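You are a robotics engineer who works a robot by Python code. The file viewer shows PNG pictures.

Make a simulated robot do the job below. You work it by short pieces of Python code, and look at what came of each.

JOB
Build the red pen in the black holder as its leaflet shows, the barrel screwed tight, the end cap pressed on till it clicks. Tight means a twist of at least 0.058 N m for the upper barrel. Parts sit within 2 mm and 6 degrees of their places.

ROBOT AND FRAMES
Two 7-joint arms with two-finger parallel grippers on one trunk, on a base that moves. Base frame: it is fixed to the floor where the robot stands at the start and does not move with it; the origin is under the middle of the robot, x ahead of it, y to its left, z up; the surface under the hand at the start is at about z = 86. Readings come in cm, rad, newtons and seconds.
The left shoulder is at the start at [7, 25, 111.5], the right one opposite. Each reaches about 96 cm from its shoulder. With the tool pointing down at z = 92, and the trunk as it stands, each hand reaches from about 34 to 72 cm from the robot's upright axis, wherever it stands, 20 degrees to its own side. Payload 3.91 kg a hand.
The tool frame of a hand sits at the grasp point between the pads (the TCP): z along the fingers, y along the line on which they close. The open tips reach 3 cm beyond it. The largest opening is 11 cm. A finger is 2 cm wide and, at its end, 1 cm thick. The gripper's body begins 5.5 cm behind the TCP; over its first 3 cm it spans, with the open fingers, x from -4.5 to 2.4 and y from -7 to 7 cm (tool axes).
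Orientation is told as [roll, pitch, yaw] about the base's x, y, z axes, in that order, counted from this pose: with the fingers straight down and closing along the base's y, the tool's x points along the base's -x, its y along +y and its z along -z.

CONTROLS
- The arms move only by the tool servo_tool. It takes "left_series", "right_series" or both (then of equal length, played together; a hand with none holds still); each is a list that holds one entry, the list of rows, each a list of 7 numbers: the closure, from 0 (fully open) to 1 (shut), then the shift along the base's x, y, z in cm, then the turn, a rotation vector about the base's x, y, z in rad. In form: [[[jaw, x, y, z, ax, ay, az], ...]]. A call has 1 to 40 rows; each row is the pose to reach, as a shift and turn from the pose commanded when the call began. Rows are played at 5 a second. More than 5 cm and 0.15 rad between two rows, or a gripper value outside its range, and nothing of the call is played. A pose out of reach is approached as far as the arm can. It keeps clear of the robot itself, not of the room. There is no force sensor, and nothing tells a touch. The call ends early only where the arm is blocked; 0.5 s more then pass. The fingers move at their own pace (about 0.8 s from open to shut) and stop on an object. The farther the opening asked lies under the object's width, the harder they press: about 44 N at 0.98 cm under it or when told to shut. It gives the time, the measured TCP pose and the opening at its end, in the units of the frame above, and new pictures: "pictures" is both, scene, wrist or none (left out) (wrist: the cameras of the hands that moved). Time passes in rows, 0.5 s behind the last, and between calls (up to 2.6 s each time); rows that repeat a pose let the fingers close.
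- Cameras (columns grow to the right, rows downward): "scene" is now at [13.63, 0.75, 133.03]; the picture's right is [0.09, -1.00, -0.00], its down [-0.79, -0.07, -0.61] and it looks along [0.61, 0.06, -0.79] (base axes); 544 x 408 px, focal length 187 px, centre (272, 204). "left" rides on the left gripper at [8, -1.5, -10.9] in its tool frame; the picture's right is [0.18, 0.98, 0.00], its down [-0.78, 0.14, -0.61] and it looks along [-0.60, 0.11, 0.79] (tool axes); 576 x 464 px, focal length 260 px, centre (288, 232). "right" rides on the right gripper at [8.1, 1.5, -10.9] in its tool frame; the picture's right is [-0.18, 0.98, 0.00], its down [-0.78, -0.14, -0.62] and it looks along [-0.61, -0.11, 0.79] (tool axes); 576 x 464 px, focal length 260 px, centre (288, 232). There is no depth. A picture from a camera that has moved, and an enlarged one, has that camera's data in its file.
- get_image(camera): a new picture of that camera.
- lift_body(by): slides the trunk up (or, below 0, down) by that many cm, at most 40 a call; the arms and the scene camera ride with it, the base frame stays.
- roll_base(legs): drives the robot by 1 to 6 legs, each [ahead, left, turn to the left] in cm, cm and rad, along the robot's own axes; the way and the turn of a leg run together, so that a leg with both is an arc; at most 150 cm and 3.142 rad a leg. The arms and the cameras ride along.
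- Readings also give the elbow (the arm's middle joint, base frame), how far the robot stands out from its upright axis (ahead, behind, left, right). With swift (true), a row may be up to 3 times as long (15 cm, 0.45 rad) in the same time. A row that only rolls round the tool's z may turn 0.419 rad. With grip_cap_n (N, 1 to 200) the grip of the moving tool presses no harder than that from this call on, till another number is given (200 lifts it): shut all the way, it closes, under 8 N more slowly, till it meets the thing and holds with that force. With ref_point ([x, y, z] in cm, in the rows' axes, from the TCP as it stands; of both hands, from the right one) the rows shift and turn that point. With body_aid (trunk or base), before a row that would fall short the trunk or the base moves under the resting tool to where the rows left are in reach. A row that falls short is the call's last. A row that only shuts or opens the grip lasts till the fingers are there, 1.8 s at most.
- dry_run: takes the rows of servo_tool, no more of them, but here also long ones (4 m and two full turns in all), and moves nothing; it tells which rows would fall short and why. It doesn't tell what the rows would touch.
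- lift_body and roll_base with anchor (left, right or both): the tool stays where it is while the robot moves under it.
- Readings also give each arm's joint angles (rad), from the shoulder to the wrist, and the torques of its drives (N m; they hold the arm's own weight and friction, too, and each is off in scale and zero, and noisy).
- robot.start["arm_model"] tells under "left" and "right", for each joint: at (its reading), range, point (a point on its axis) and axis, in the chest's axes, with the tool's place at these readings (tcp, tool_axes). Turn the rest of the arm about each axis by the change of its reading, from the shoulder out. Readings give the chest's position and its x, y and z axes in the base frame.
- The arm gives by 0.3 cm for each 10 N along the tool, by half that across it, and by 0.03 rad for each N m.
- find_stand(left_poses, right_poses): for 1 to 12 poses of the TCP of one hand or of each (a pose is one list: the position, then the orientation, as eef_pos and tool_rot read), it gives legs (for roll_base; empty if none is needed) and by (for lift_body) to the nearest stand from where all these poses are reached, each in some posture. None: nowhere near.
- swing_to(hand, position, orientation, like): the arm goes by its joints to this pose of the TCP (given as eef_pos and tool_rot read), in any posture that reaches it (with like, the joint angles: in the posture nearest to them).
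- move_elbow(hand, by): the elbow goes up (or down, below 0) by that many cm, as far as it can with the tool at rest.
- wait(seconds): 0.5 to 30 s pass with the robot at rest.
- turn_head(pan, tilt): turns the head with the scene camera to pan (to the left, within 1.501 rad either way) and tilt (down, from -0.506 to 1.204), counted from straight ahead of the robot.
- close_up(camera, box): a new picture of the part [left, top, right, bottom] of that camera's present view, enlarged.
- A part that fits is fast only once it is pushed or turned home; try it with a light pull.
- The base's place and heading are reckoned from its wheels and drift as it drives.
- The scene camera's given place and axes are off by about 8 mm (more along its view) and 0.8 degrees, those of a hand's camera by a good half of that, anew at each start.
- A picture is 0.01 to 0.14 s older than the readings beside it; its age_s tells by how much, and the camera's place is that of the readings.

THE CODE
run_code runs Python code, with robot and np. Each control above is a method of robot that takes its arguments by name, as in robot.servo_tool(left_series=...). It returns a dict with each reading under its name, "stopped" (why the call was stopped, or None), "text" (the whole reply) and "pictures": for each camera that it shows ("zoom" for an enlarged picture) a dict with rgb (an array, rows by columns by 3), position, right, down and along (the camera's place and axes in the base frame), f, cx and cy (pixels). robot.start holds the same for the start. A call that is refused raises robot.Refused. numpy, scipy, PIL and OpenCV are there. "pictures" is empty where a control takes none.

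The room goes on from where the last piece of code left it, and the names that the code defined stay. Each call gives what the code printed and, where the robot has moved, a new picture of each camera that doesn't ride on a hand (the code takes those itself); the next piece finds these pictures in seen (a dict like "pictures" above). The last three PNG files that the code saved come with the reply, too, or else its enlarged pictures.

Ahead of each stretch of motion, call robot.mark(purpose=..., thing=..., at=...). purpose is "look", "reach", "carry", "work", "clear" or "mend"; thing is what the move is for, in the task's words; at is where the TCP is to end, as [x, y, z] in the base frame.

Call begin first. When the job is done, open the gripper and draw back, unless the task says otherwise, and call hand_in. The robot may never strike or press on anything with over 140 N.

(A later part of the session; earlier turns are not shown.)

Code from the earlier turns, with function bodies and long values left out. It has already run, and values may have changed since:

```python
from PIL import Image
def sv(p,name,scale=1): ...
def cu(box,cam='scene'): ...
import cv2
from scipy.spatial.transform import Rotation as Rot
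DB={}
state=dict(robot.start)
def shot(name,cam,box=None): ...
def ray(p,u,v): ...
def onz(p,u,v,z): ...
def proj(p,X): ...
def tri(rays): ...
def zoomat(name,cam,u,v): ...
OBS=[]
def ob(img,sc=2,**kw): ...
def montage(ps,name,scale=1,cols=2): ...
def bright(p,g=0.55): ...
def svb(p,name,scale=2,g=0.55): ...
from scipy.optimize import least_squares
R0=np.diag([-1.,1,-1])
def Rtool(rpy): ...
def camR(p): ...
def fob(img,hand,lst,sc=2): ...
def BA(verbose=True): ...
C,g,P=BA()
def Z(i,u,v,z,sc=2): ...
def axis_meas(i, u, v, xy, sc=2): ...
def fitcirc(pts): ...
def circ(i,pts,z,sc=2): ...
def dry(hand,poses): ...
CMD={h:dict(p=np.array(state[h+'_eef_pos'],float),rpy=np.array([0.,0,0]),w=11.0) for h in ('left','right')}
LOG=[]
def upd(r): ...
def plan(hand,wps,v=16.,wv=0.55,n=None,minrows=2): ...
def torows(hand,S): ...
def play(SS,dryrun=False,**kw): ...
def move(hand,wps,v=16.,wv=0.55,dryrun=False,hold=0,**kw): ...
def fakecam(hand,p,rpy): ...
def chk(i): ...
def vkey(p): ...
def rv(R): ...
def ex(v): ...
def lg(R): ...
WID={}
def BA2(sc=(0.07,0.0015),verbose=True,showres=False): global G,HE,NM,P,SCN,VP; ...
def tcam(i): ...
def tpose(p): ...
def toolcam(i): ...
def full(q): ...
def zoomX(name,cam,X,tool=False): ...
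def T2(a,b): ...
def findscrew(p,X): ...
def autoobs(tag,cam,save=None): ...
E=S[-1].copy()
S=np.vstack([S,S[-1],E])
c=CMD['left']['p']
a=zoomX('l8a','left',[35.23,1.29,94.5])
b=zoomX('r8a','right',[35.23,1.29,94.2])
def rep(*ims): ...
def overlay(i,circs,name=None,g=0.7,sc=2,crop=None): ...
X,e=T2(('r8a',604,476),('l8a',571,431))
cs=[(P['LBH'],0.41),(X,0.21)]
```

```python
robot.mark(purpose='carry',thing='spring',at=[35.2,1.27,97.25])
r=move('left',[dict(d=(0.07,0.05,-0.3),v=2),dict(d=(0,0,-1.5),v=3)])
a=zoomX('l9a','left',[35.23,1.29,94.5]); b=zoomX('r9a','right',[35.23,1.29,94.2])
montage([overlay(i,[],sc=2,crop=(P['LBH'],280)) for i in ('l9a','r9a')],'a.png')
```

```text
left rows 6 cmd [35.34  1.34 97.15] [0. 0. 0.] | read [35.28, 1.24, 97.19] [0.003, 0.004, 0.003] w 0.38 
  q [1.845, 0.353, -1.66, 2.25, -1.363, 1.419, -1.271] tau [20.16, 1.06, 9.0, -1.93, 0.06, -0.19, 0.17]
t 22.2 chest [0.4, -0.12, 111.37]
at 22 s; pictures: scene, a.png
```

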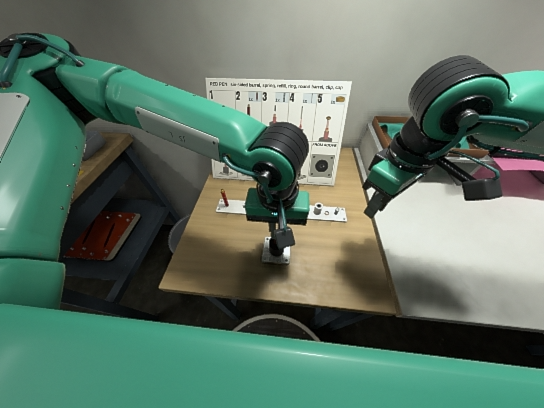

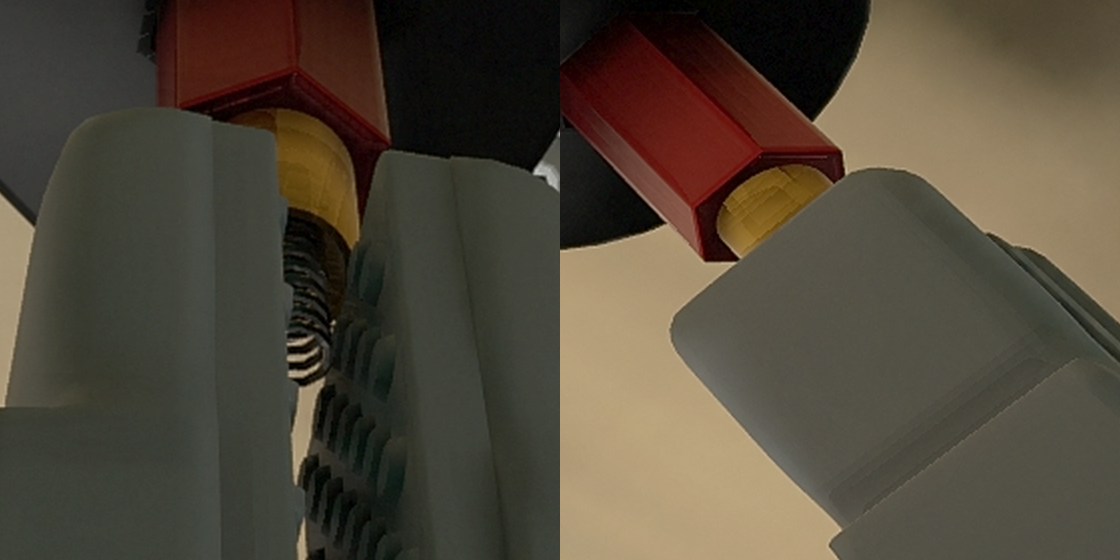

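```python
robot.mark(purpose='clear',thing='spring',at=[35.3,1.3,99.5])
S0=np.r_[CMD['left']['p'],CMD['left']['rpy'],1.6]; CMD['left']['w']=1.6
S=np.vstack([S0,S0,plan('left',[dict(d=(0,0,2.5))],v=8)])
r=play({'left':S})
a=zoomX('l10a','left',[35.23,1.29,94.5]); b=zoomX('r10a','right',[35.23,1.29,94.2])
montage([overlay(i,[],sc=2,crop=(P['LBH'],280)) for i in ('l10a','r10a')],'a.png')
```

```text
left rows 6 cmd [35.34  1.34 99.65] [0. 0. 0.] | read [35.24, 1.41, 99.68] [0.003, 0.006, 0.001] w 1.56 
  q [1.876, 0.36, -1.613, 2.238, -1.302, 1.45, -1.285] tau [20.78, 0.21, 9.66, -3.51, 0.12, -0.12, 0.21]
t 24.0 chest [0.4, -0.12, 111.37]
at 24 s; pictures: scene, a.png
```

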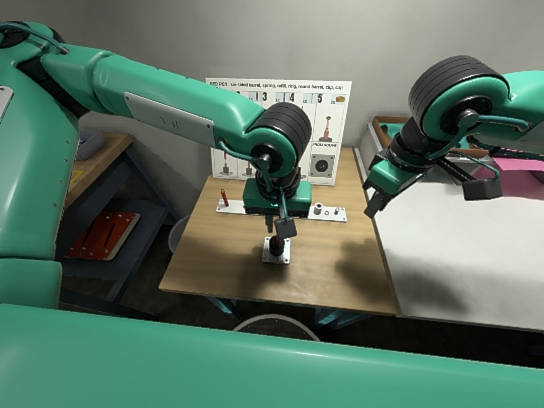

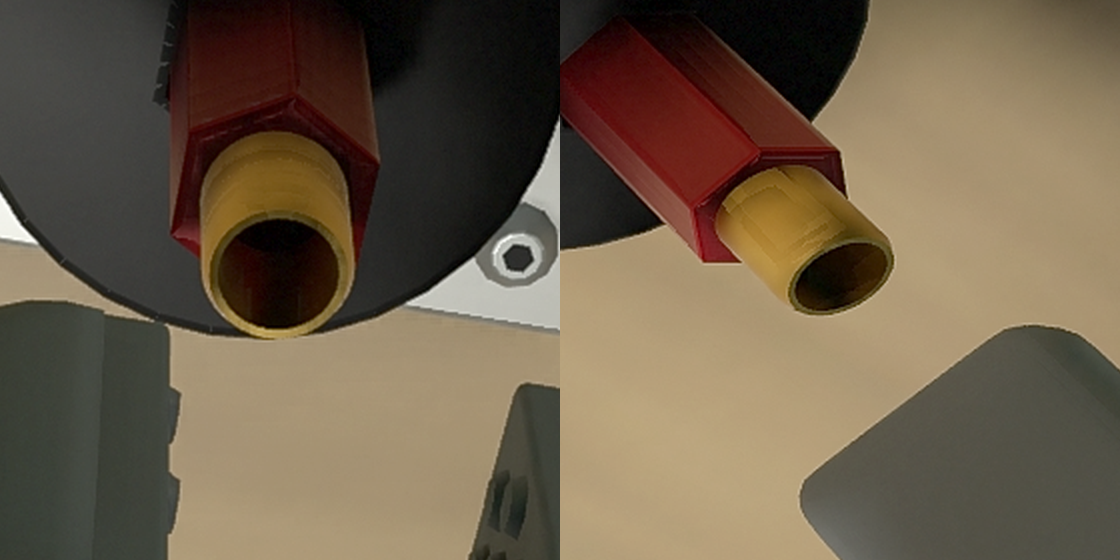

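```python
robot.mark(purpose='reach',thing='refill',at=[48.31,1.2,100.5])
wl=[dict(p=(39.5,21,104.5),yaw=-0.7,w=2.4)]; wr=[dict(p=(47.3,-1.5,102.8),yaw=0.08,w=1.8),dict(p=(48.43,1.145,100.5),yaw=0,v=9)]
n=max(len(plan('right',wr)),len(plan('left',wl)))
r=play({'right':plan('right',wr,n=n),'left':plan('left',wl,n=n)})
a=zoomX('r11a','right',[48.3,1.2,95.0]); svb(a,'a.png',2,0.7)
cr=autoobs('l11','left')+autoobs('r11','right')
```

```text
right rows 10 cmd [ 48.43    1.145 100.5  ] [ 0.  0. -0.] | read [48.44, 1.21, 100.45] [-0.005, 0.004, 0.0] w 1.81 
  q [1.796, 0.321, -1.604, 1.859, -1.356, 1.55, -1.611] tau [15.94, 1.16, 5.75, -2.89, 0.15, -0.03, -0.13]
left rows 10 cmd [ 39.5  21.  104.5] [ 0.   0.  -0.7] | read [39.58, 20.95, 104.46] [-0.003, 0.005, -0.697] w 2.37 
  q [1.861, 0.955, -1.491, 2.316, -1.23, 1.688, -2.45] tau [17.23, -2.97, 9.09, -3.55, 0.18, -0.02, 0.15]
t 27.1 chest [0.51, 0.14, 111.48] 
l11 ['HS_FL', 'HS_NL', 'HS_NR', 'RS_NL']
r11 ['HS_FR', 'RS_FR', 'RS_NL', 'RS_NR']
at 27 s; pictures: scene, a.png
```

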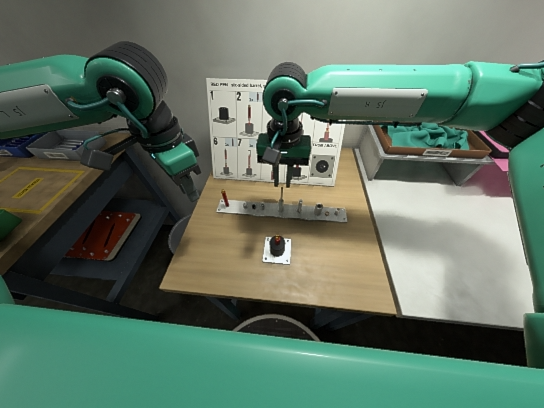

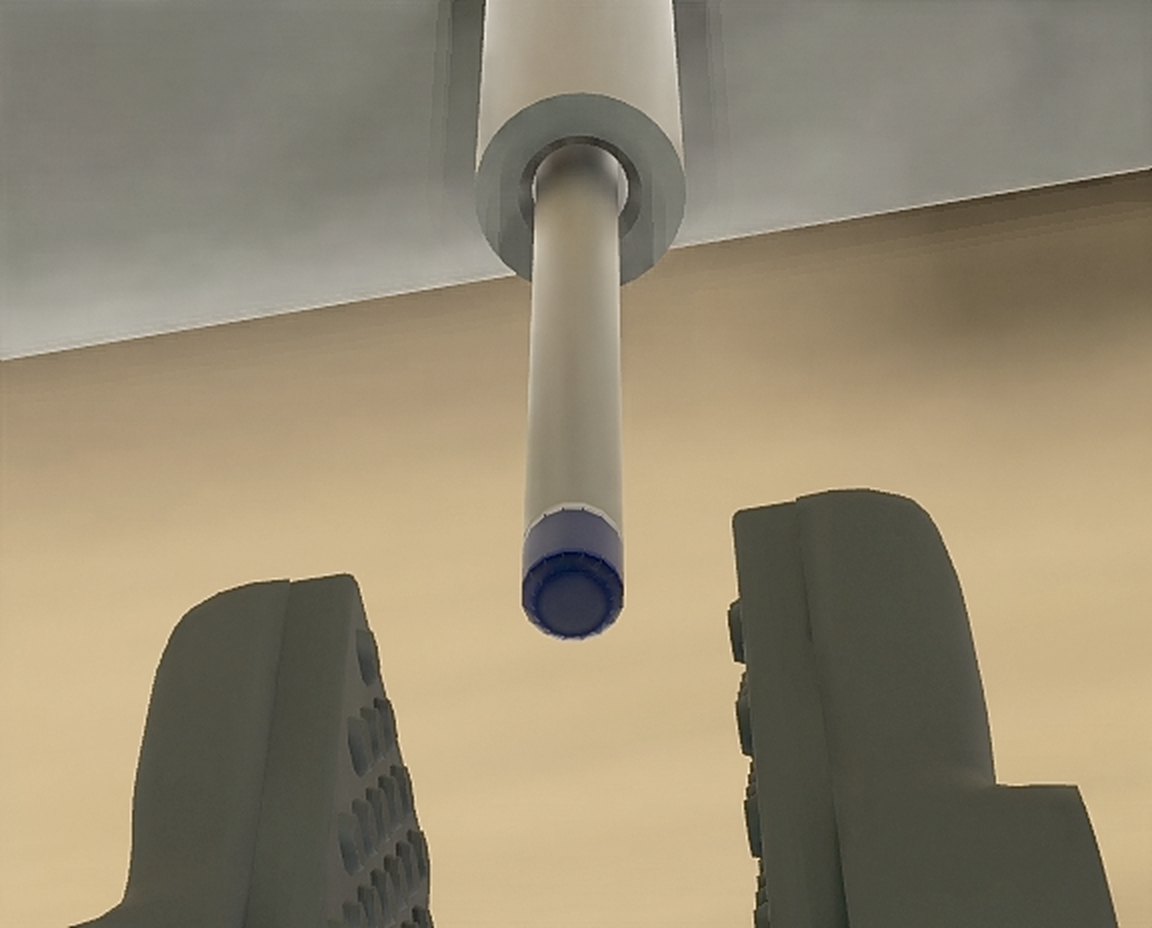

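```python
import time
ob('r11a',RF=(573,602))
fob('r11a','right',[(1,-1,354,572),(1,1,731,513)]); WID[('right',state['t'])]=1.8
t0=time.time(); BA2(verbose=False); print(time.time()-t0)
def pnp(i):
    p=DB[i]; k=vkey(p); h=k[0]; VP.pop(k,None); T0=tpose(p)
    oo=[o for o in OBS if vkey(DB[o[0]])==k and o[1] in P]
    def res(x):
        R=ex(x[3:])@T0[1]; t=T0[0]+x[:3]; o=t+R@HE[h][0]; Rc=R@HE[h][1]; r=list(x[:3]/0.05)+list(x[3:]/0.001)
        for j,n,u,v in oo:
            q=Rc.T@(P[n]-o); pp=DB[j]; s=0.6 if n[1:3]=='S_' else 1.3
            r+=[(pp['cx']+pp['f']*q[0]/q[2]-u)/s,(pp['cy']+pp['f']*q[1]/q[2]-v)/s]
        return r
    s=least_squares(res,np.zeros(6)); VP[k]=(T0[0]+s.x[:3],ex(s.x[3:])@T0[1])
    print(i,'tcp',VP[k][0],'rot',Rot.from_matrix(VP[k][1]@R0).as_euler('xyz').round(4).tolist(),'cost',round(s.cost,1),len(oo))
rep('r11a','l11_F'); print({n:P[n].round(3).tolist() for n in ('RF','LBH','HOLE','RING','UB','KP','CAP')},HE['right'][0],HE['left'][0],G)
print('refill edges',axis_meas('r11a',527,450,P['RF'][:2]),axis_meas('r11a',622,450,P['RF'][:2]),axis_meas('r11a',535,200,P['RF'][:2]),axis_meas('r11a',619,200,P['RF'][:2]))
```

```text
3.0444204807281494
r11a tcp [ 48.423   1.197 100.45 ] rot [-0.0044, 0.004, 0.0001]
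l11_F tcp [ 39.608  20.899 104.483] rot [-0.0021, 0.0043, -0.698]
{'RF': [48.31, 1.186, 96.595], 'LBH': [35.205, 1.283, 93.993], 'HOLE': [35.24, 1.279, 90.787], 'RING': [47.994, -12.556, 87.238], 'UB': [48.243, 17.753, 94.062], 'KP': [48.237, -4.233, 92.002], 'CAP': [48.242, 9.522, 88.101]} [  8.765   1.489 -11.221] [  7.837  -1.955 -10.778] [0.964 2.998 0.096]
refill edges (-0.268, 94.809) (0.301, 94.813) (-0.255, 91.095) (0.328, 91.106)
at 27 s; pictures: none, as the robot has not moved
```

```python
robot.mark(purpose='reach',thing='refill',at=[48.31,1.22,97.3])
S=plan('right',[dict(d=(-0.09,0.03,-3.15),w=1.3)],v=6)
E=S[-1].copy(); E[6]=0.33
S=np.vstack([S,S[-1],E,E])
r=play({'right':S},grip_cap_n=10)
a=zoomX('r12a','right',[0,0,3],True); svb(a,'a.png',2,0.7); print(tpose('r12a')[0])
if 0.4<r['right_gripper_width']<0.75:
    robot.mark(purpose='carry',thing='refill',at=[35.2,1.28,105.0])
    c=CMD['right']['p']
    r=move('right',[dict(p=(c[0],c[1],102.3),v=7),dict(p=(c[0]-2,c[1],105.2)),dict(p=(38,1.23,106.2)),dict(p=(35.27,1.23,105.1),v=8)])
    b=zoomX('r13a','right',[35.2,1.28,95.5]); svb(b,'b.png',2,0.7)
    c=zoomX('l13a','left',[35.2,1.28,95.5]); svb(c,'c.png',2,0.7)
    zoomX('l13b','left',[35.2,1.28,99.5]); zoomX('r13b','right',[0,0,3],True)
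    cr=autoobs('l13','left')+autoobs('r13','right'); pnp('r13a'); pnp('l13a')
```

```text
right rows 8 cmd [48.34   1.175 97.35 ] [ 0.  0. -0.] | read [48.14, 1.18, 97.29] [-0.001, 0.003, 0.0] w 0.51 
  q [1.751, 0.321, -1.635, 1.88, -1.41, 1.513, -1.595] tau [15.59, 1.41, 5.77, -2.86, 0.0, 0.08, -0.11]
t 29.7 chest [0.5, 0.15, 111.48] 
[48.178  1.166 97.308]
right rows 12 cmd [ 35.27   1.23 105.1 ] [ 0.  0. -0.] | read [34.95, 1.47, 105.18] [-0.003, 0.003, 0.0] w 0.51 
  q [1.92, 0.29, -1.499, 2.149, -1.196, 1.532, -1.279] tau [12.47, 1.6, 5.2, -4.22, 0.11, -0.16, -0.13]
t 32.6 chest [0.4, 0.03, 111.48] 
l13 ['HS_FL', 'HS_FR', 'HS_NL', 'HS_NR', 'RS_NL']
r13 ['HS_FL', 'HS_FR', 'HS_NL', 'HS_NR', 'RS_FL', 'RS_FR', 'RS_NL', 'RS_NR']
r13a tcp [ 35.032   1.504 105.183] rot [-0.0028, 0.0037, 0.0001] cost 1.6 8
l13a tcp [ 39.601  20.923 104.456] rot [-0.0031, 0.0036, -0.6987] cost 2.2 5
at 33 s; pictures: scene, a.png, b.png, c.png
```

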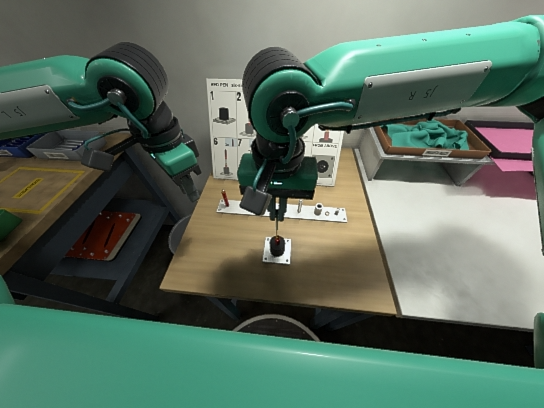

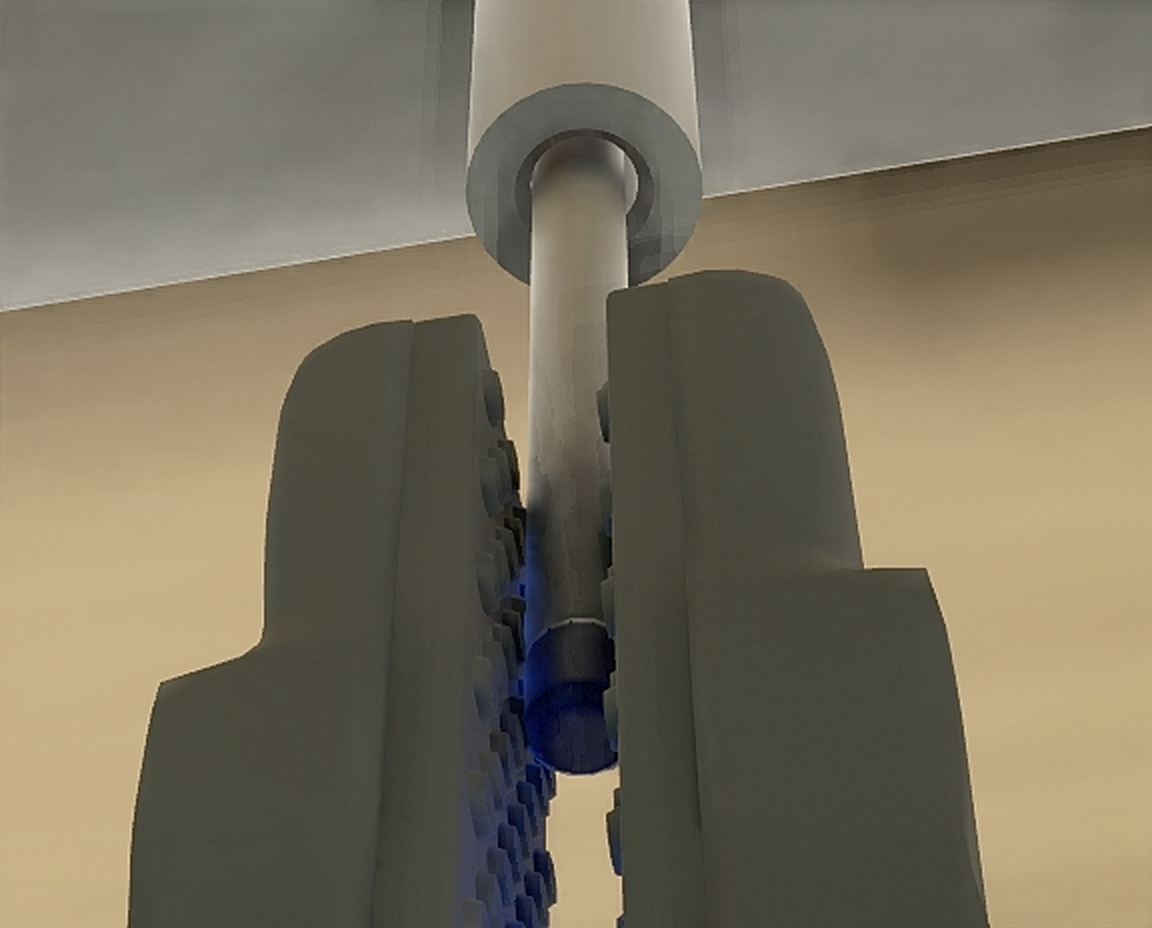

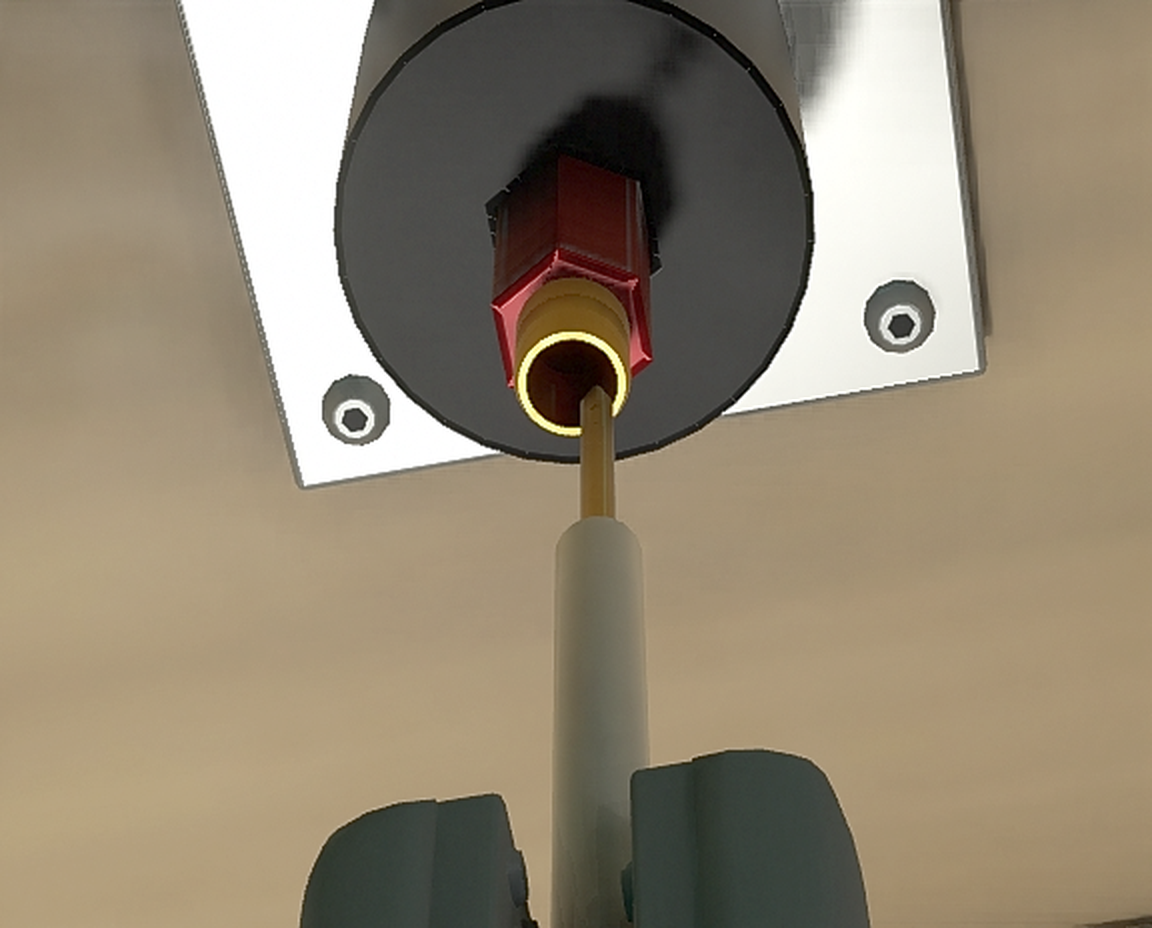

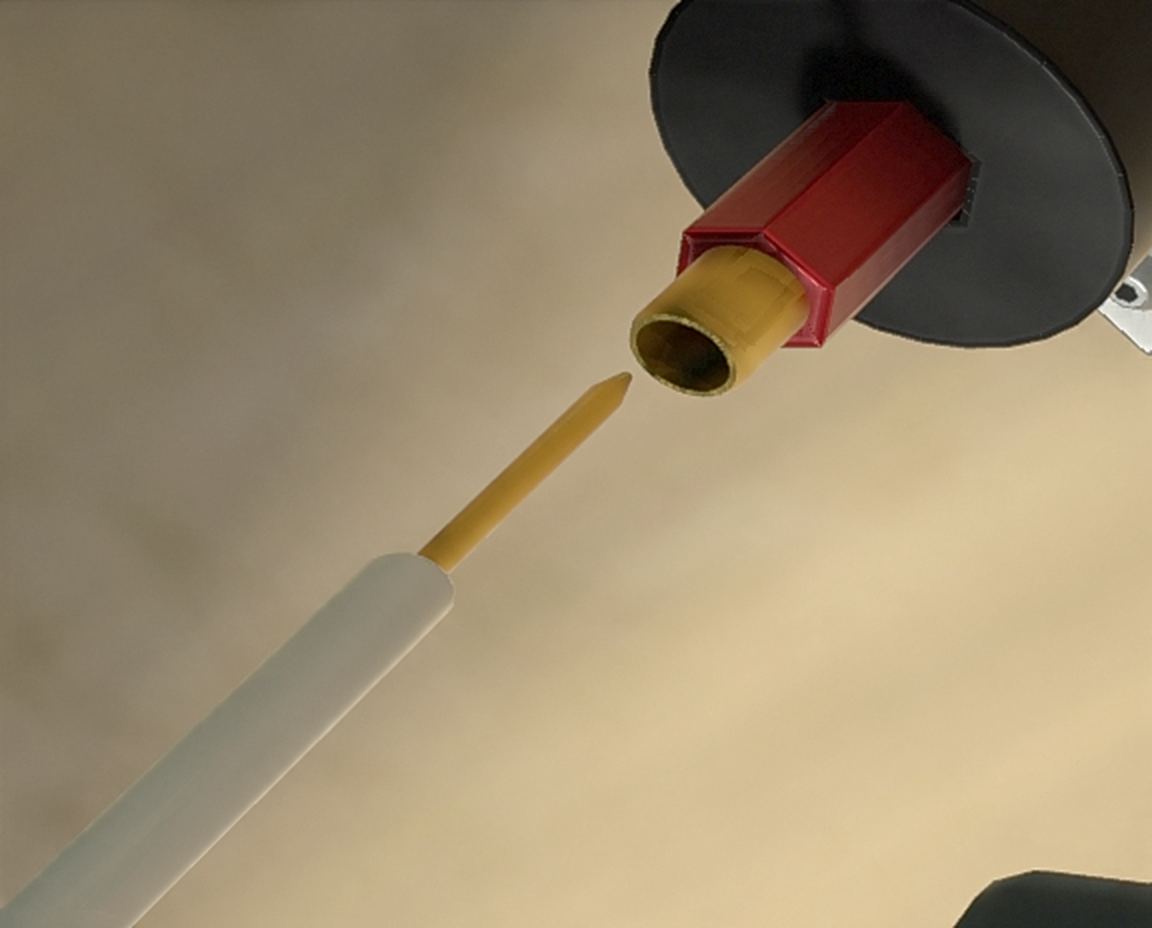

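```python
def plane(i,e1,e2):
    # plane through the camera and a cylinder's axis, from its two silhouette edges (2 points each, 2x px)
    q=tcam(i); ns=[]
    for a,b in (e1,e2):
        n=np.cross(ray(q,a[0]/2,a[1]/2)[1],ray(q,b[0]/2,b[1]/2)[1]); ns.append(n/np.linalg.norm(n))
    n=ns[0]+ns[1]; return q['position'],n/np.linalg.norm(n)
def axis2(p1,p2):
    def at(z):
        A=np.array([p1[1][:2],p2[1][:2]]); b=np.array([p[1]@p[0]-p[1][2]*z for p in (p1,p2)]); return np.linalg.solve(A,b)
    return at
print('tip',T2(('r13a',597,388),('l13a',629,375)),'bore',T2(('r13a',572,384),('l13a',683,354)))
print('shoulder',T2(('r13a',598,555),('l13a',413,583)))
at=axis2(plane('r13a',((556,555),(552,900)),((641,555),(648,760))),plane('l13a',((372,561),(5,905)),((452,607),(133,925))))
for z in (94.7,97,100,102,104.5): print(z,at(z))
```

```text
tip (array([35.015,  1.502, 94.674]), 0.005) bore (array([35.209,  1.28 , 93.98 ]), 0.014)
shoulder (array([35.06 ,  1.496, 97.342]), 0.009)
94.7 [35.018  1.499]
97 [35.049  1.5  ]
100 [35.09   1.501]
102 [35.116  1.502]
104.5 [35.15   1.503]
at 33 s; pictures: none, as the robot has not moved
```

```python
robot.mark(purpose='carry',thing='refill',at=[35.09,1.28,102.3])
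r=move('right',[dict(d=(0.05,-0.21,-0.4),rpy=(0,-0.0135,0),v=1.5),dict(d=(0,0,-2.45),v=4)])
b=zoomX('r14a','right',[35.2,1.28,95.5]); svb(b,'b.png',2,0.7)
c=zoomX('l14a','left',[35.2,1.28,95.5]); svb(c,'c.png',2,0.7)
cr=autoobs('l14','left')+autoobs('r14','right'); pnp('r14a'); pnp('l14a')
```

```text
right rows 7 cmd [ 35.32   1.02 102.25] [ 0.    -0.013  0.   ] | read [35.22, 1.17, 102.21] [-0.003, -0.009, 0.002] w 0.51 
  q [1.878, 0.293, -1.545, 2.178, -1.272, 1.503, -1.265] tau [13.14, 1.94, 4.66, -3.62, -0.01, -0.11, -0.05]
t 34.2 chest [0.41, 0.03, 111.48] 
l14 ['HS_FL', 'HS_FR', 'HS_NL', 'HS_NR', 'RS_NL']
r14 ['HS_FL', 'HS_FR', 'HS_NL', 'HS_NR', 'RS_FL', 'RS_FR', 'RS_NL', 'RS_NR']
r14a tcp [ 35.293   1.2   102.206] rot [-0.0027, -0.0085, 0.001] cost 2.3 8
l14a tcp [ 39.614  20.916 104.466] rot [-0.0032, 0.0043, -0.6988] cost 2.1 5
at 34 s; pictures: scene, b.png, c.png
```

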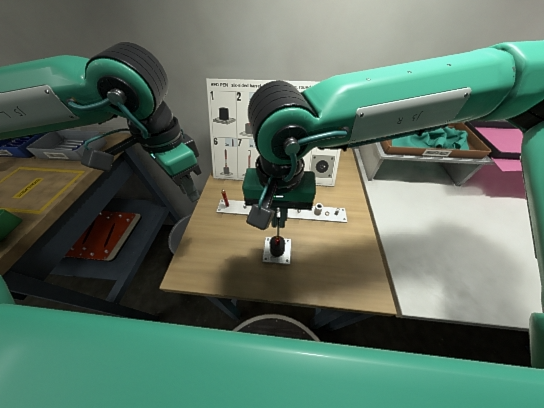

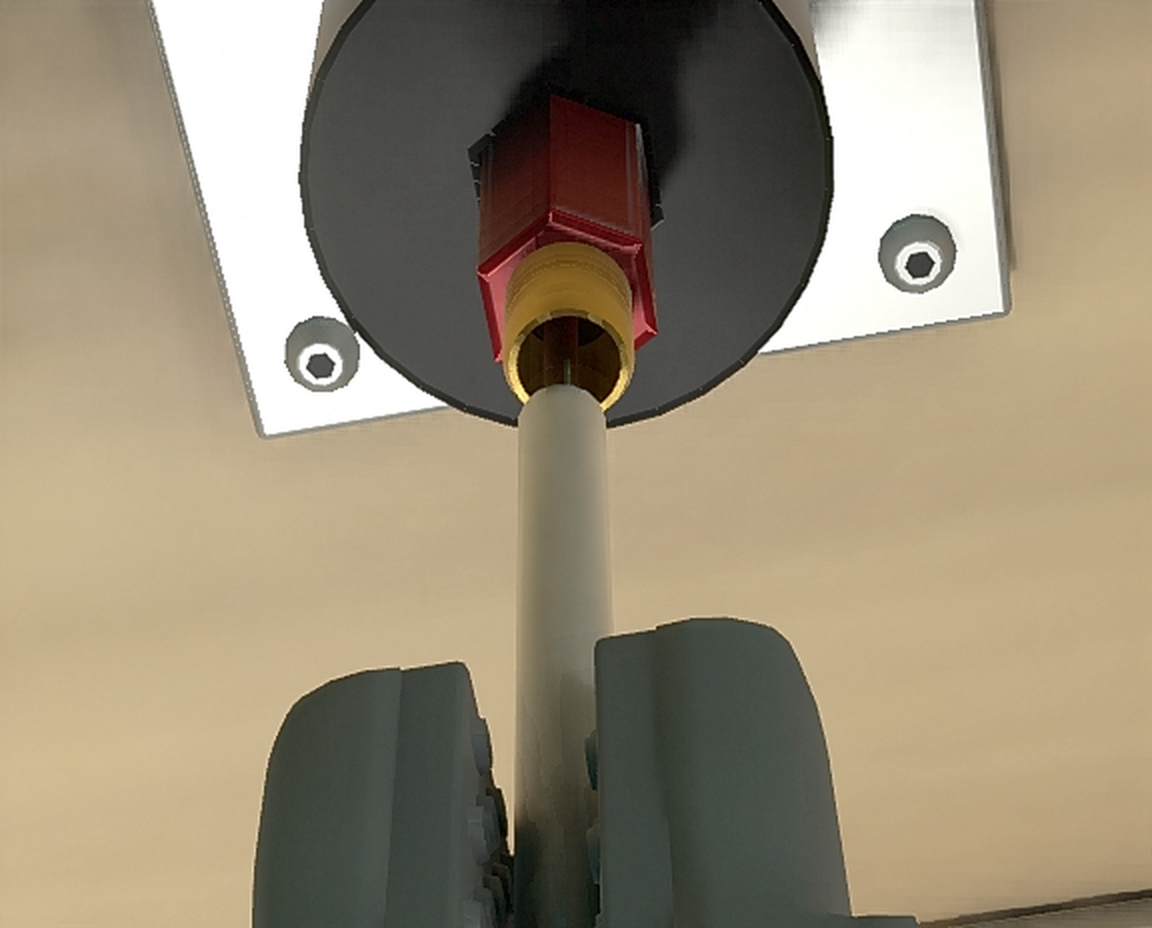

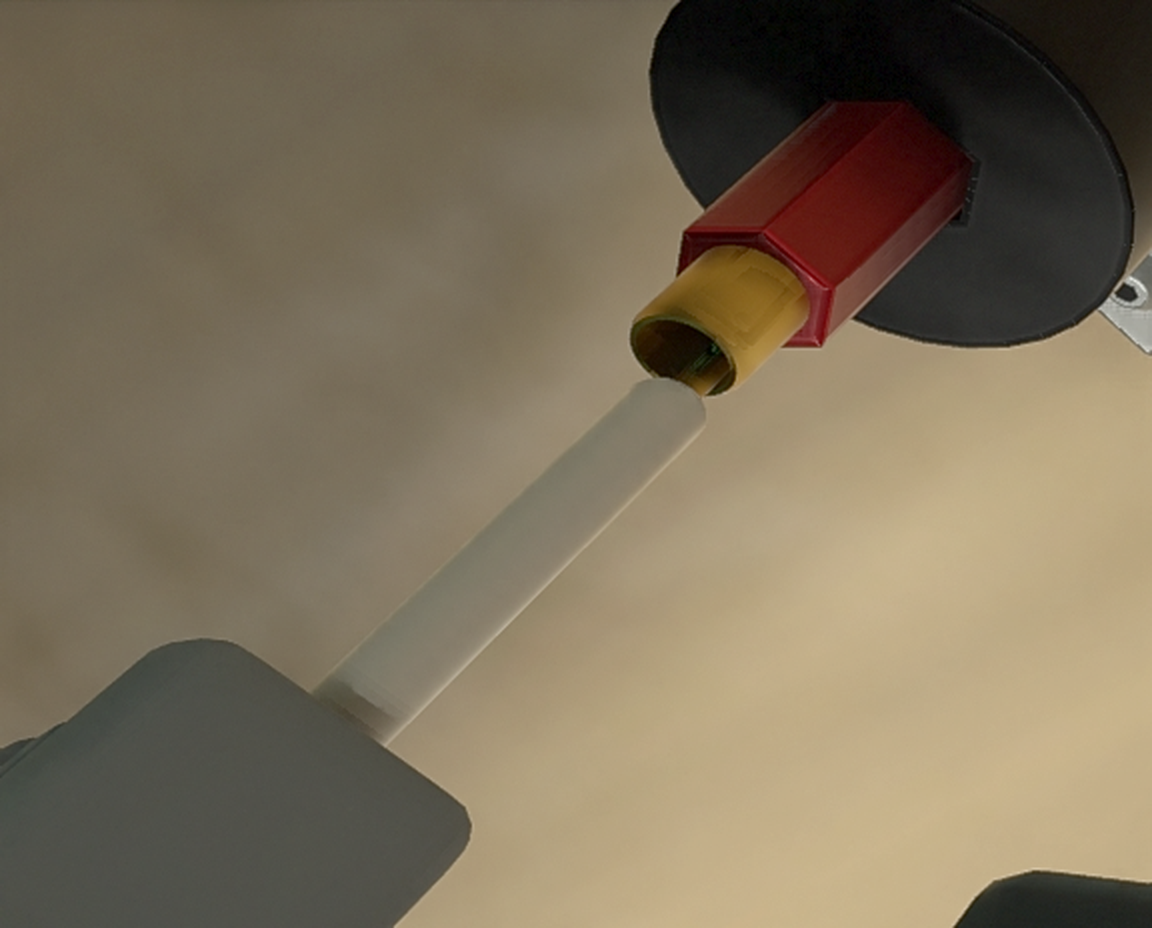

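```python
print('bore',T2(('r14a',568,371),('l14a',684,355)))
at=axis2(plane('r14a',((519,425),(516,800)),((606,425),(611,630))),plane('l14a',((635,385),(314,692)),((704,427),(387,743))))
for z in (91.7,94.4,97,99): print(z,at(z))
import pprint
for L in LOG: print(L['t'],L['right_eef_pos'],L['right_joint angles'])
```

```text
bore (array([35.228,  1.27 , 93.983]), 0.018)
91.7 [35.398  1.201]
94.4 [35.417  1.195]
97 [35.434  1.19 ]
99 [35.447  1.186]
3.3 [48.1, -9.59, 99.07] [1.784, 0.606, -1.627, 2.035, -1.386, 1.548, -1.716]
5.9 [48.12, -9.67, 94.46] [1.723, 0.602, -1.686, 2.046, -1.475, 1.489, -1.705]
8.4 [35.19, 1.3, 98.97] [1.829, 0.284, -1.597, 2.196, -1.342, 1.468, -1.243]
10.5 [35.03, 1.38, 94.5] [1.775, 0.274, -1.676, 2.21, -1.442, 1.417, -1.223]
12.5 [35.22, 1.2, 99.61] [1.841, 0.288, -1.581, 2.192, -1.321, 1.478, -1.25]
15.5 [39.27, -18.37, 103.49] [1.805, 0.883, -1.459, 2.323, -1.264, 1.682, -2.372]
17.3 [39.27, -18.37, 103.49] [1.805, 0.883, -1.459, 2.323, -1.264, 1.682, -2.372]
20.6 [39.27, -18.42, 103.48] [1.826, 0.883, -1.477, 2.321, -1.255, 1.674, -2.377]
22.2 [39.26, -18.41, 103.48] [1.826, 0.883, -1.477, 2.321, -1.255, 1.674, -2.377]
24.0 [39.27, -18.41, 103.48] [1.826, 0.883, -1.477, 2.321, -1.255, 1.674, -2.377]
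27.1 [48.44, 1.21, 100.45] [1.796, 0.321, -1.604, 1.859, -1.356, 1.55, -1.611]
29.7 [48.14, 1.18, 97.29] [1.751, 0.321, -1.635, 1.88, -1.41, 1.513, -1.595]
32.6 [34.95, 1.47, 105.18] [1.92, 0.29, -1.499, 2.149, -1.196, 1.532, -1.279]
34.2 [35.22, 1.17, 102.21] [1.878, 0.293, -1.545, 2.178, -1.272, 1.503, -1.265]
at 34 s; pictures: none, as the robot has not moved
```

```python
r=move('right',[dict(d=(-0.17,0.08,-0.15),v=1.0)])
b=zoomX('r15a','right',[35.2,1.28,95.5]); c=zoomX('l15a','left',[35.2,1.28,95.5])
cr=autoobs('r15','right'); pnp('r15a'); VP[vkey(DB['l15a'])]=VP[vkey(DB['l14a'])]
def toolpt(i,X): T=tpose(i); return T[1].T@(np.array(X)-T[0])
def worldpt(i,x): T=tpose(i); return T[0]+T[1]@x
sh=toolpt('r14a',[*at(94.37),94.37]); X=worldpt('r15a',sh); print(X)
montage([overlay(i,[(X,0.285),((35.22,1.275,93.985),0.35)],sc=3,crop=(X,280)) for i in ('r15a','l15a')],'a.png')
```

```text
right rows 4 cmd [ 35.15   1.1  102.1 ] [ 0.    -0.013  0.   ] | read [35.02, 1.2, 102.06] [-0.003, -0.01, 0.0] w 0.51 
  q [1.878, 0.293, -1.546, 2.183, -1.276, 1.501, -1.258] tau [12.85, 1.23, 4.87, -3.7, 0.07, -0.14, -0.07]
t 35.1 chest [0.4, 0.03, 111.48] 
r15 ['HS_FL', 'HS_FR', 'HS_NL', 'HS_NR', 'RS_FL', 'RS_FR', 'RS_NL', 'RS_NR']
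r15a tcp [ 35.113   1.152 102.064] rot [-0.0032, -0.0092, 0.0004] cost 1.3 8
[35.242  1.144 94.228]
at 35 s; pictures: scene, a.png
```

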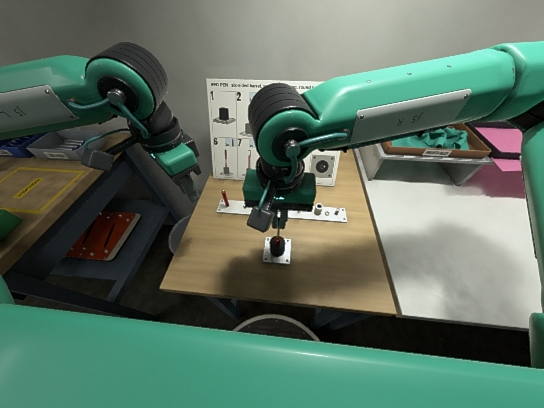

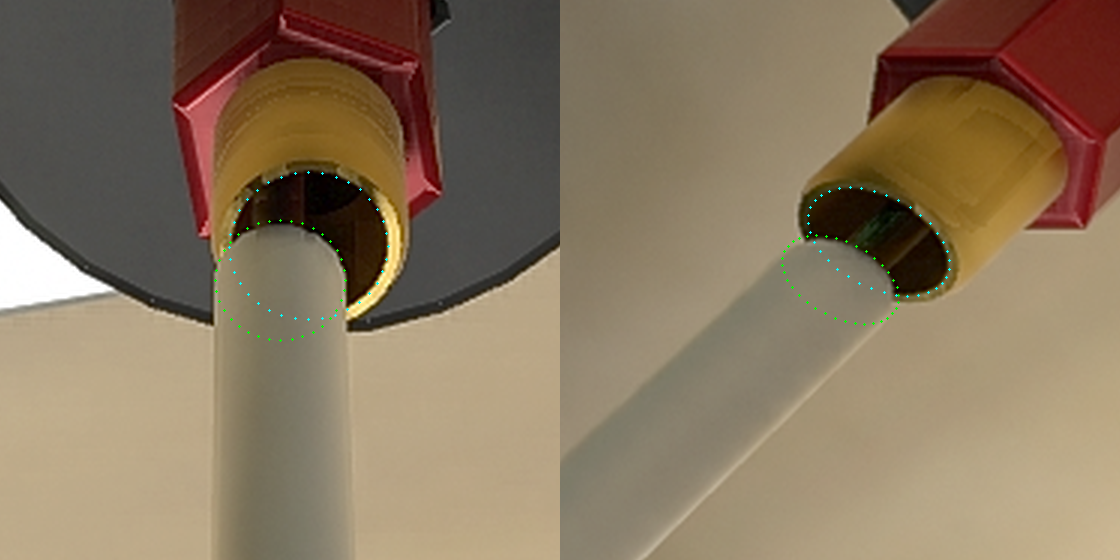

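```python
r=move('right',[dict(d=(-0.01,0.09,-0.17),v=1.0)])
b=zoomX('r16a','right',[35.2,1.28,95.5]); c=zoomX('l16a','left',[35.2,1.28,95.5])
cr=autoobs('r16','right'); pnp('r16a'); VP[vkey(DB['l16a'])]=VP[vkey(DB['l14a'])]
X=worldpt('r16a',sh); print(X)
montage([overlay(i,[(X,0.285),((35.22,1.275,93.985),0.35)],sc=3,crop=(X,280)) for i in ('r16a','l16a')],'a.png')
```

```text
right rows 3 cmd [ 35.14   1.19 101.93] [ 0.    -0.013  0.   ] | read [35.19, 1.05, 101.9] [-0.003, -0.01, 0.0] w 0.51 
  q [1.874, 0.291, -1.548, 2.183, -1.279, 1.499, -1.258] tau [13.08, 1.93, 4.64, -3.97, -0.01, -0.18, -0.09]
t 35.9 chest [0.4, 0.03, 111.48] 
r16 ['HS_FL', 'HS_FR', 'HS_NL', 'HS_NR', 'RS_FL', 'RS_FR', 'RS_NL', 'RS_NR']
r16a tcp [ 35.145   1.225 101.919] rot [-0.003, -0.0084, 0.0006] cost 2.0 8
[35.267  1.218 94.083]
at 36 s; pictures: scene, a.png
```

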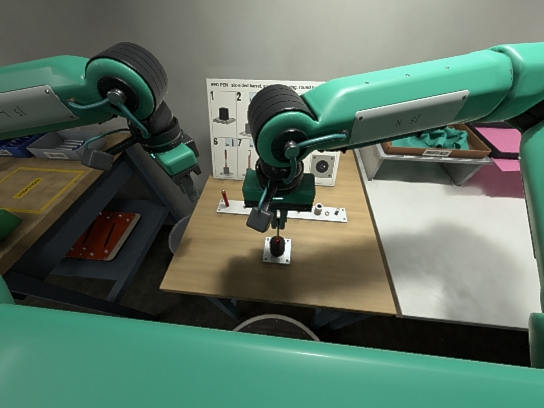

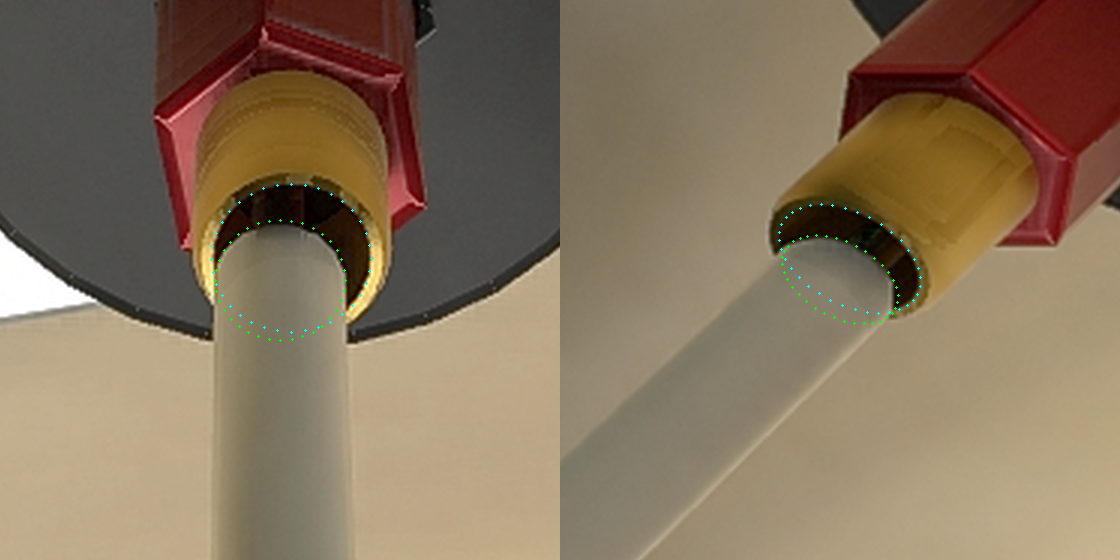

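```python
robot.mark(purpose='carry',thing='refill',at=[35.11,1.28,100.7])
r=move('right',[dict(d=(-0.03,0.04,-0.2),v=0.8),dict(d=(0,-0.02,-1.0),v=2)])
b=zoomX('r17a','right',[0,0,3],True); c=zoomX('l17a','left',[35.2,1.28,95.5])
cr=autoobs('r17','right'); pnp('r17a'); VP[vkey(DB['l17a'])]=VP[vkey(DB['l14a'])]
montage([bright(DB[i],0.7) for i in ('r13b','r17a','l17a')],'a.png',cols=3)
```

```text
right rows 6 cmd [ 35.11   1.21 100.73] [ 0.    -0.013  0.   ] | read [35.18, 1.24, 100.77] [-0.003, -0.01, 0.0] w 0.51 
  q [1.857, 0.288, -1.566, 2.192, -1.307, 1.487, -1.25] tau [12.57, 1.68, 5.08, -3.41, 0.01, -0.16, -0.15]
t 37.6 chest [0.4, 0.03, 111.48] 
r17 ['HS_FL', 'HS_FR', 'HS_NL', 'HS_NR', 'RS_FL', 'RS_FR', 'RS_NL', 'RS_NR']
r17a tcp [ 35.094   1.236 100.766] rot [-0.0031, -0.0087, 0.0003] cost 1.7 8
at 38 s; pictures: scene, a.png
```

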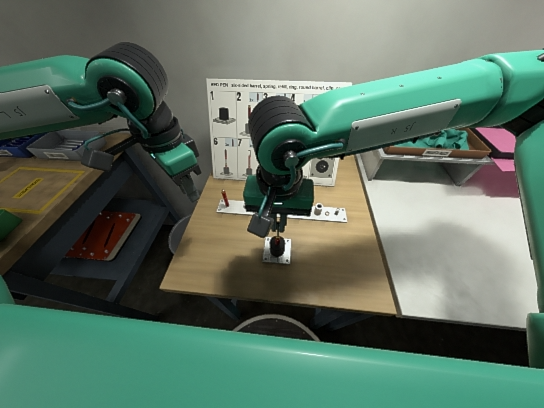

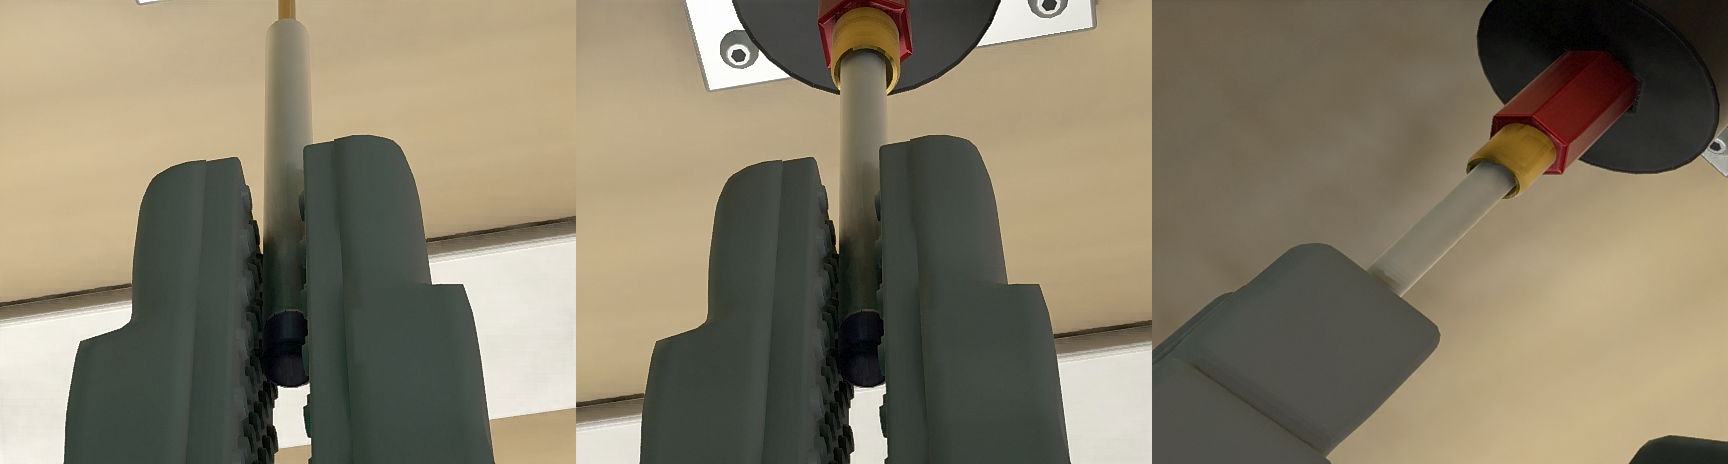

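```python
robot.mark(purpose='carry',thing='refill',at=[35.11,1.27,98.4])
r=move('right',[dict(d=(0.01,0.0,-2.35),v=2.5)])
b=zoomX('r18a','right',[0,0,3],True); c=zoomX('l18a','left',[35.2,1.28,95.5])
cr=autoobs('r18','right'); pnp('r18a'); VP[vkey(DB['l18a'])]=VP[vkey(DB['l14a'])]
montage([bright(DB[i],0.7) for i in ('r17a','r18a','l18a')],'a.png',cols=3)
```

```text
right rows 7 cmd [35.12  1.21 98.38] [ 0.    -0.013  0.   ] | read [35.04, 1.33, 98.36] [-0.003, -0.01, 0.002] w 0.51 
  q [1.84, 0.283, -1.613, 2.206, -1.353, 1.452, -1.239] tau [13.48, 1.25, 4.9, -2.87, 0.13, -0.08, -0.05]
t 39.2 chest [0.42, 0.1, 111.39] 
r18 ['HS_FL', 'HS_FR', 'HS_NL', 'HS_NR', 'RS_FL', 'RS_FR', 'RS_NL', 'RS_NR']
r18a tcp [35.035  1.212 98.34 ] rot [-0.0027, -0.009, 0.001] cost 4.0 8
at 39 s; pictures: scene, a.png
```

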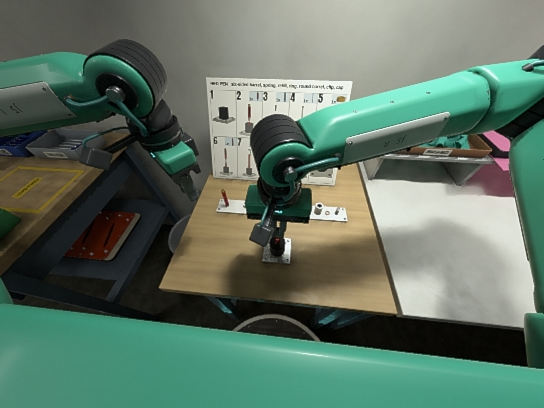

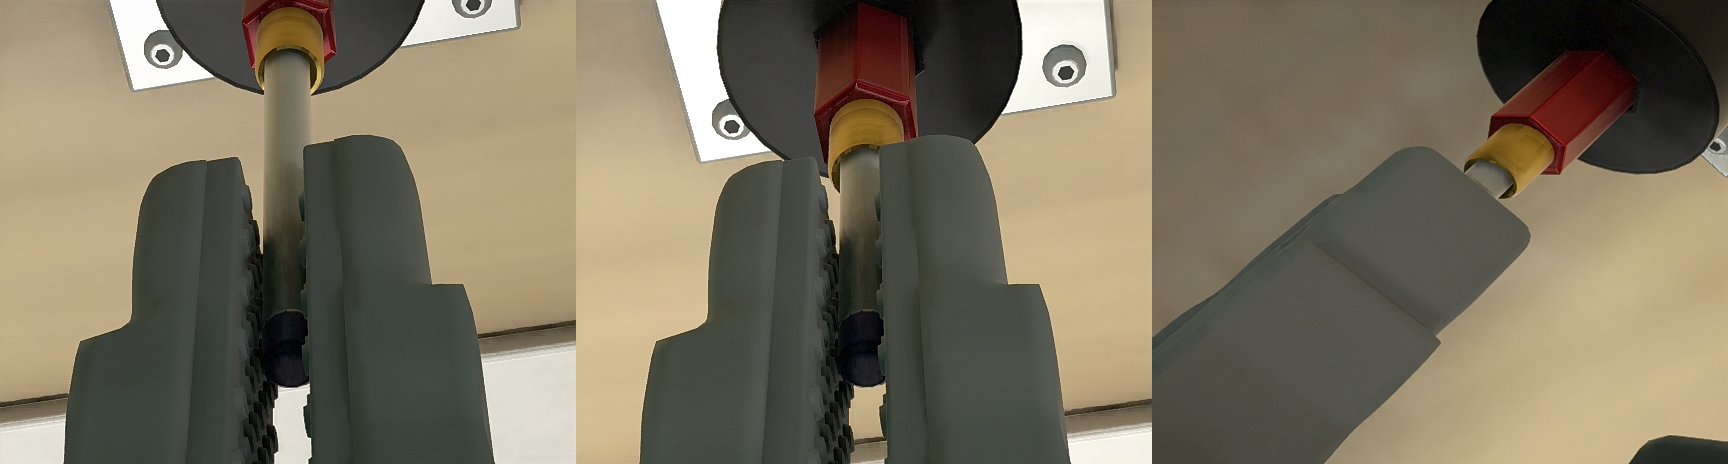

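```python
robot.mark(purpose='clear',thing='refill',at=[35.1,1.2,102.2])
S0=np.r_[CMD['right']['p'],CMD['right']['rpy'],2.3]; CMD['right']['w']=2.3
S=np.vstack([S0,S0,plan('right',[dict(d=(0,0,3.8))],v=9)])
r=play({'right':S})
b=zoomX('r19a','right',[35.2,1.28,95.5]); c=zoomX('l19a','left',[35.2,1.28,95.5]); svb(b,'b.png',2,0.7); svb(c,'c.png',2,0.7)
cr=autoobs('r19','right'); pnp('r19a'); VP[vkey(DB['l19a'])]=VP[vkey(DB['l14a'])]
```

```text
right rows 7 cmd [ 35.12   1.21 102.18] [ 0.    -0.013  0.   ] | read [34.96, 1.3, 102.27] [-0.003, -0.016, 0.001] w 2.32 
  q [1.89, 0.288, -1.543, 2.183, -1.269, 1.499, -1.253] tau [13.31, 0.92, 5.67, -3.75, 0.18, 0.08, -0.12]
t 41.2 chest [0.42, 0.1, 111.39] 
r19 ['HS_FL', 'HS_FR', 'HS_NL', 'HS_NR', 'RS_FL', 'RS_FR', 'RS_NL', 'RS_NR']
r19a tcp [ 34.958   1.319 102.189] rot [-0.0026, -0.0162, 0.0007] cost 2.4 8
at 41 s; pictures: scene, b.png, c.png
```

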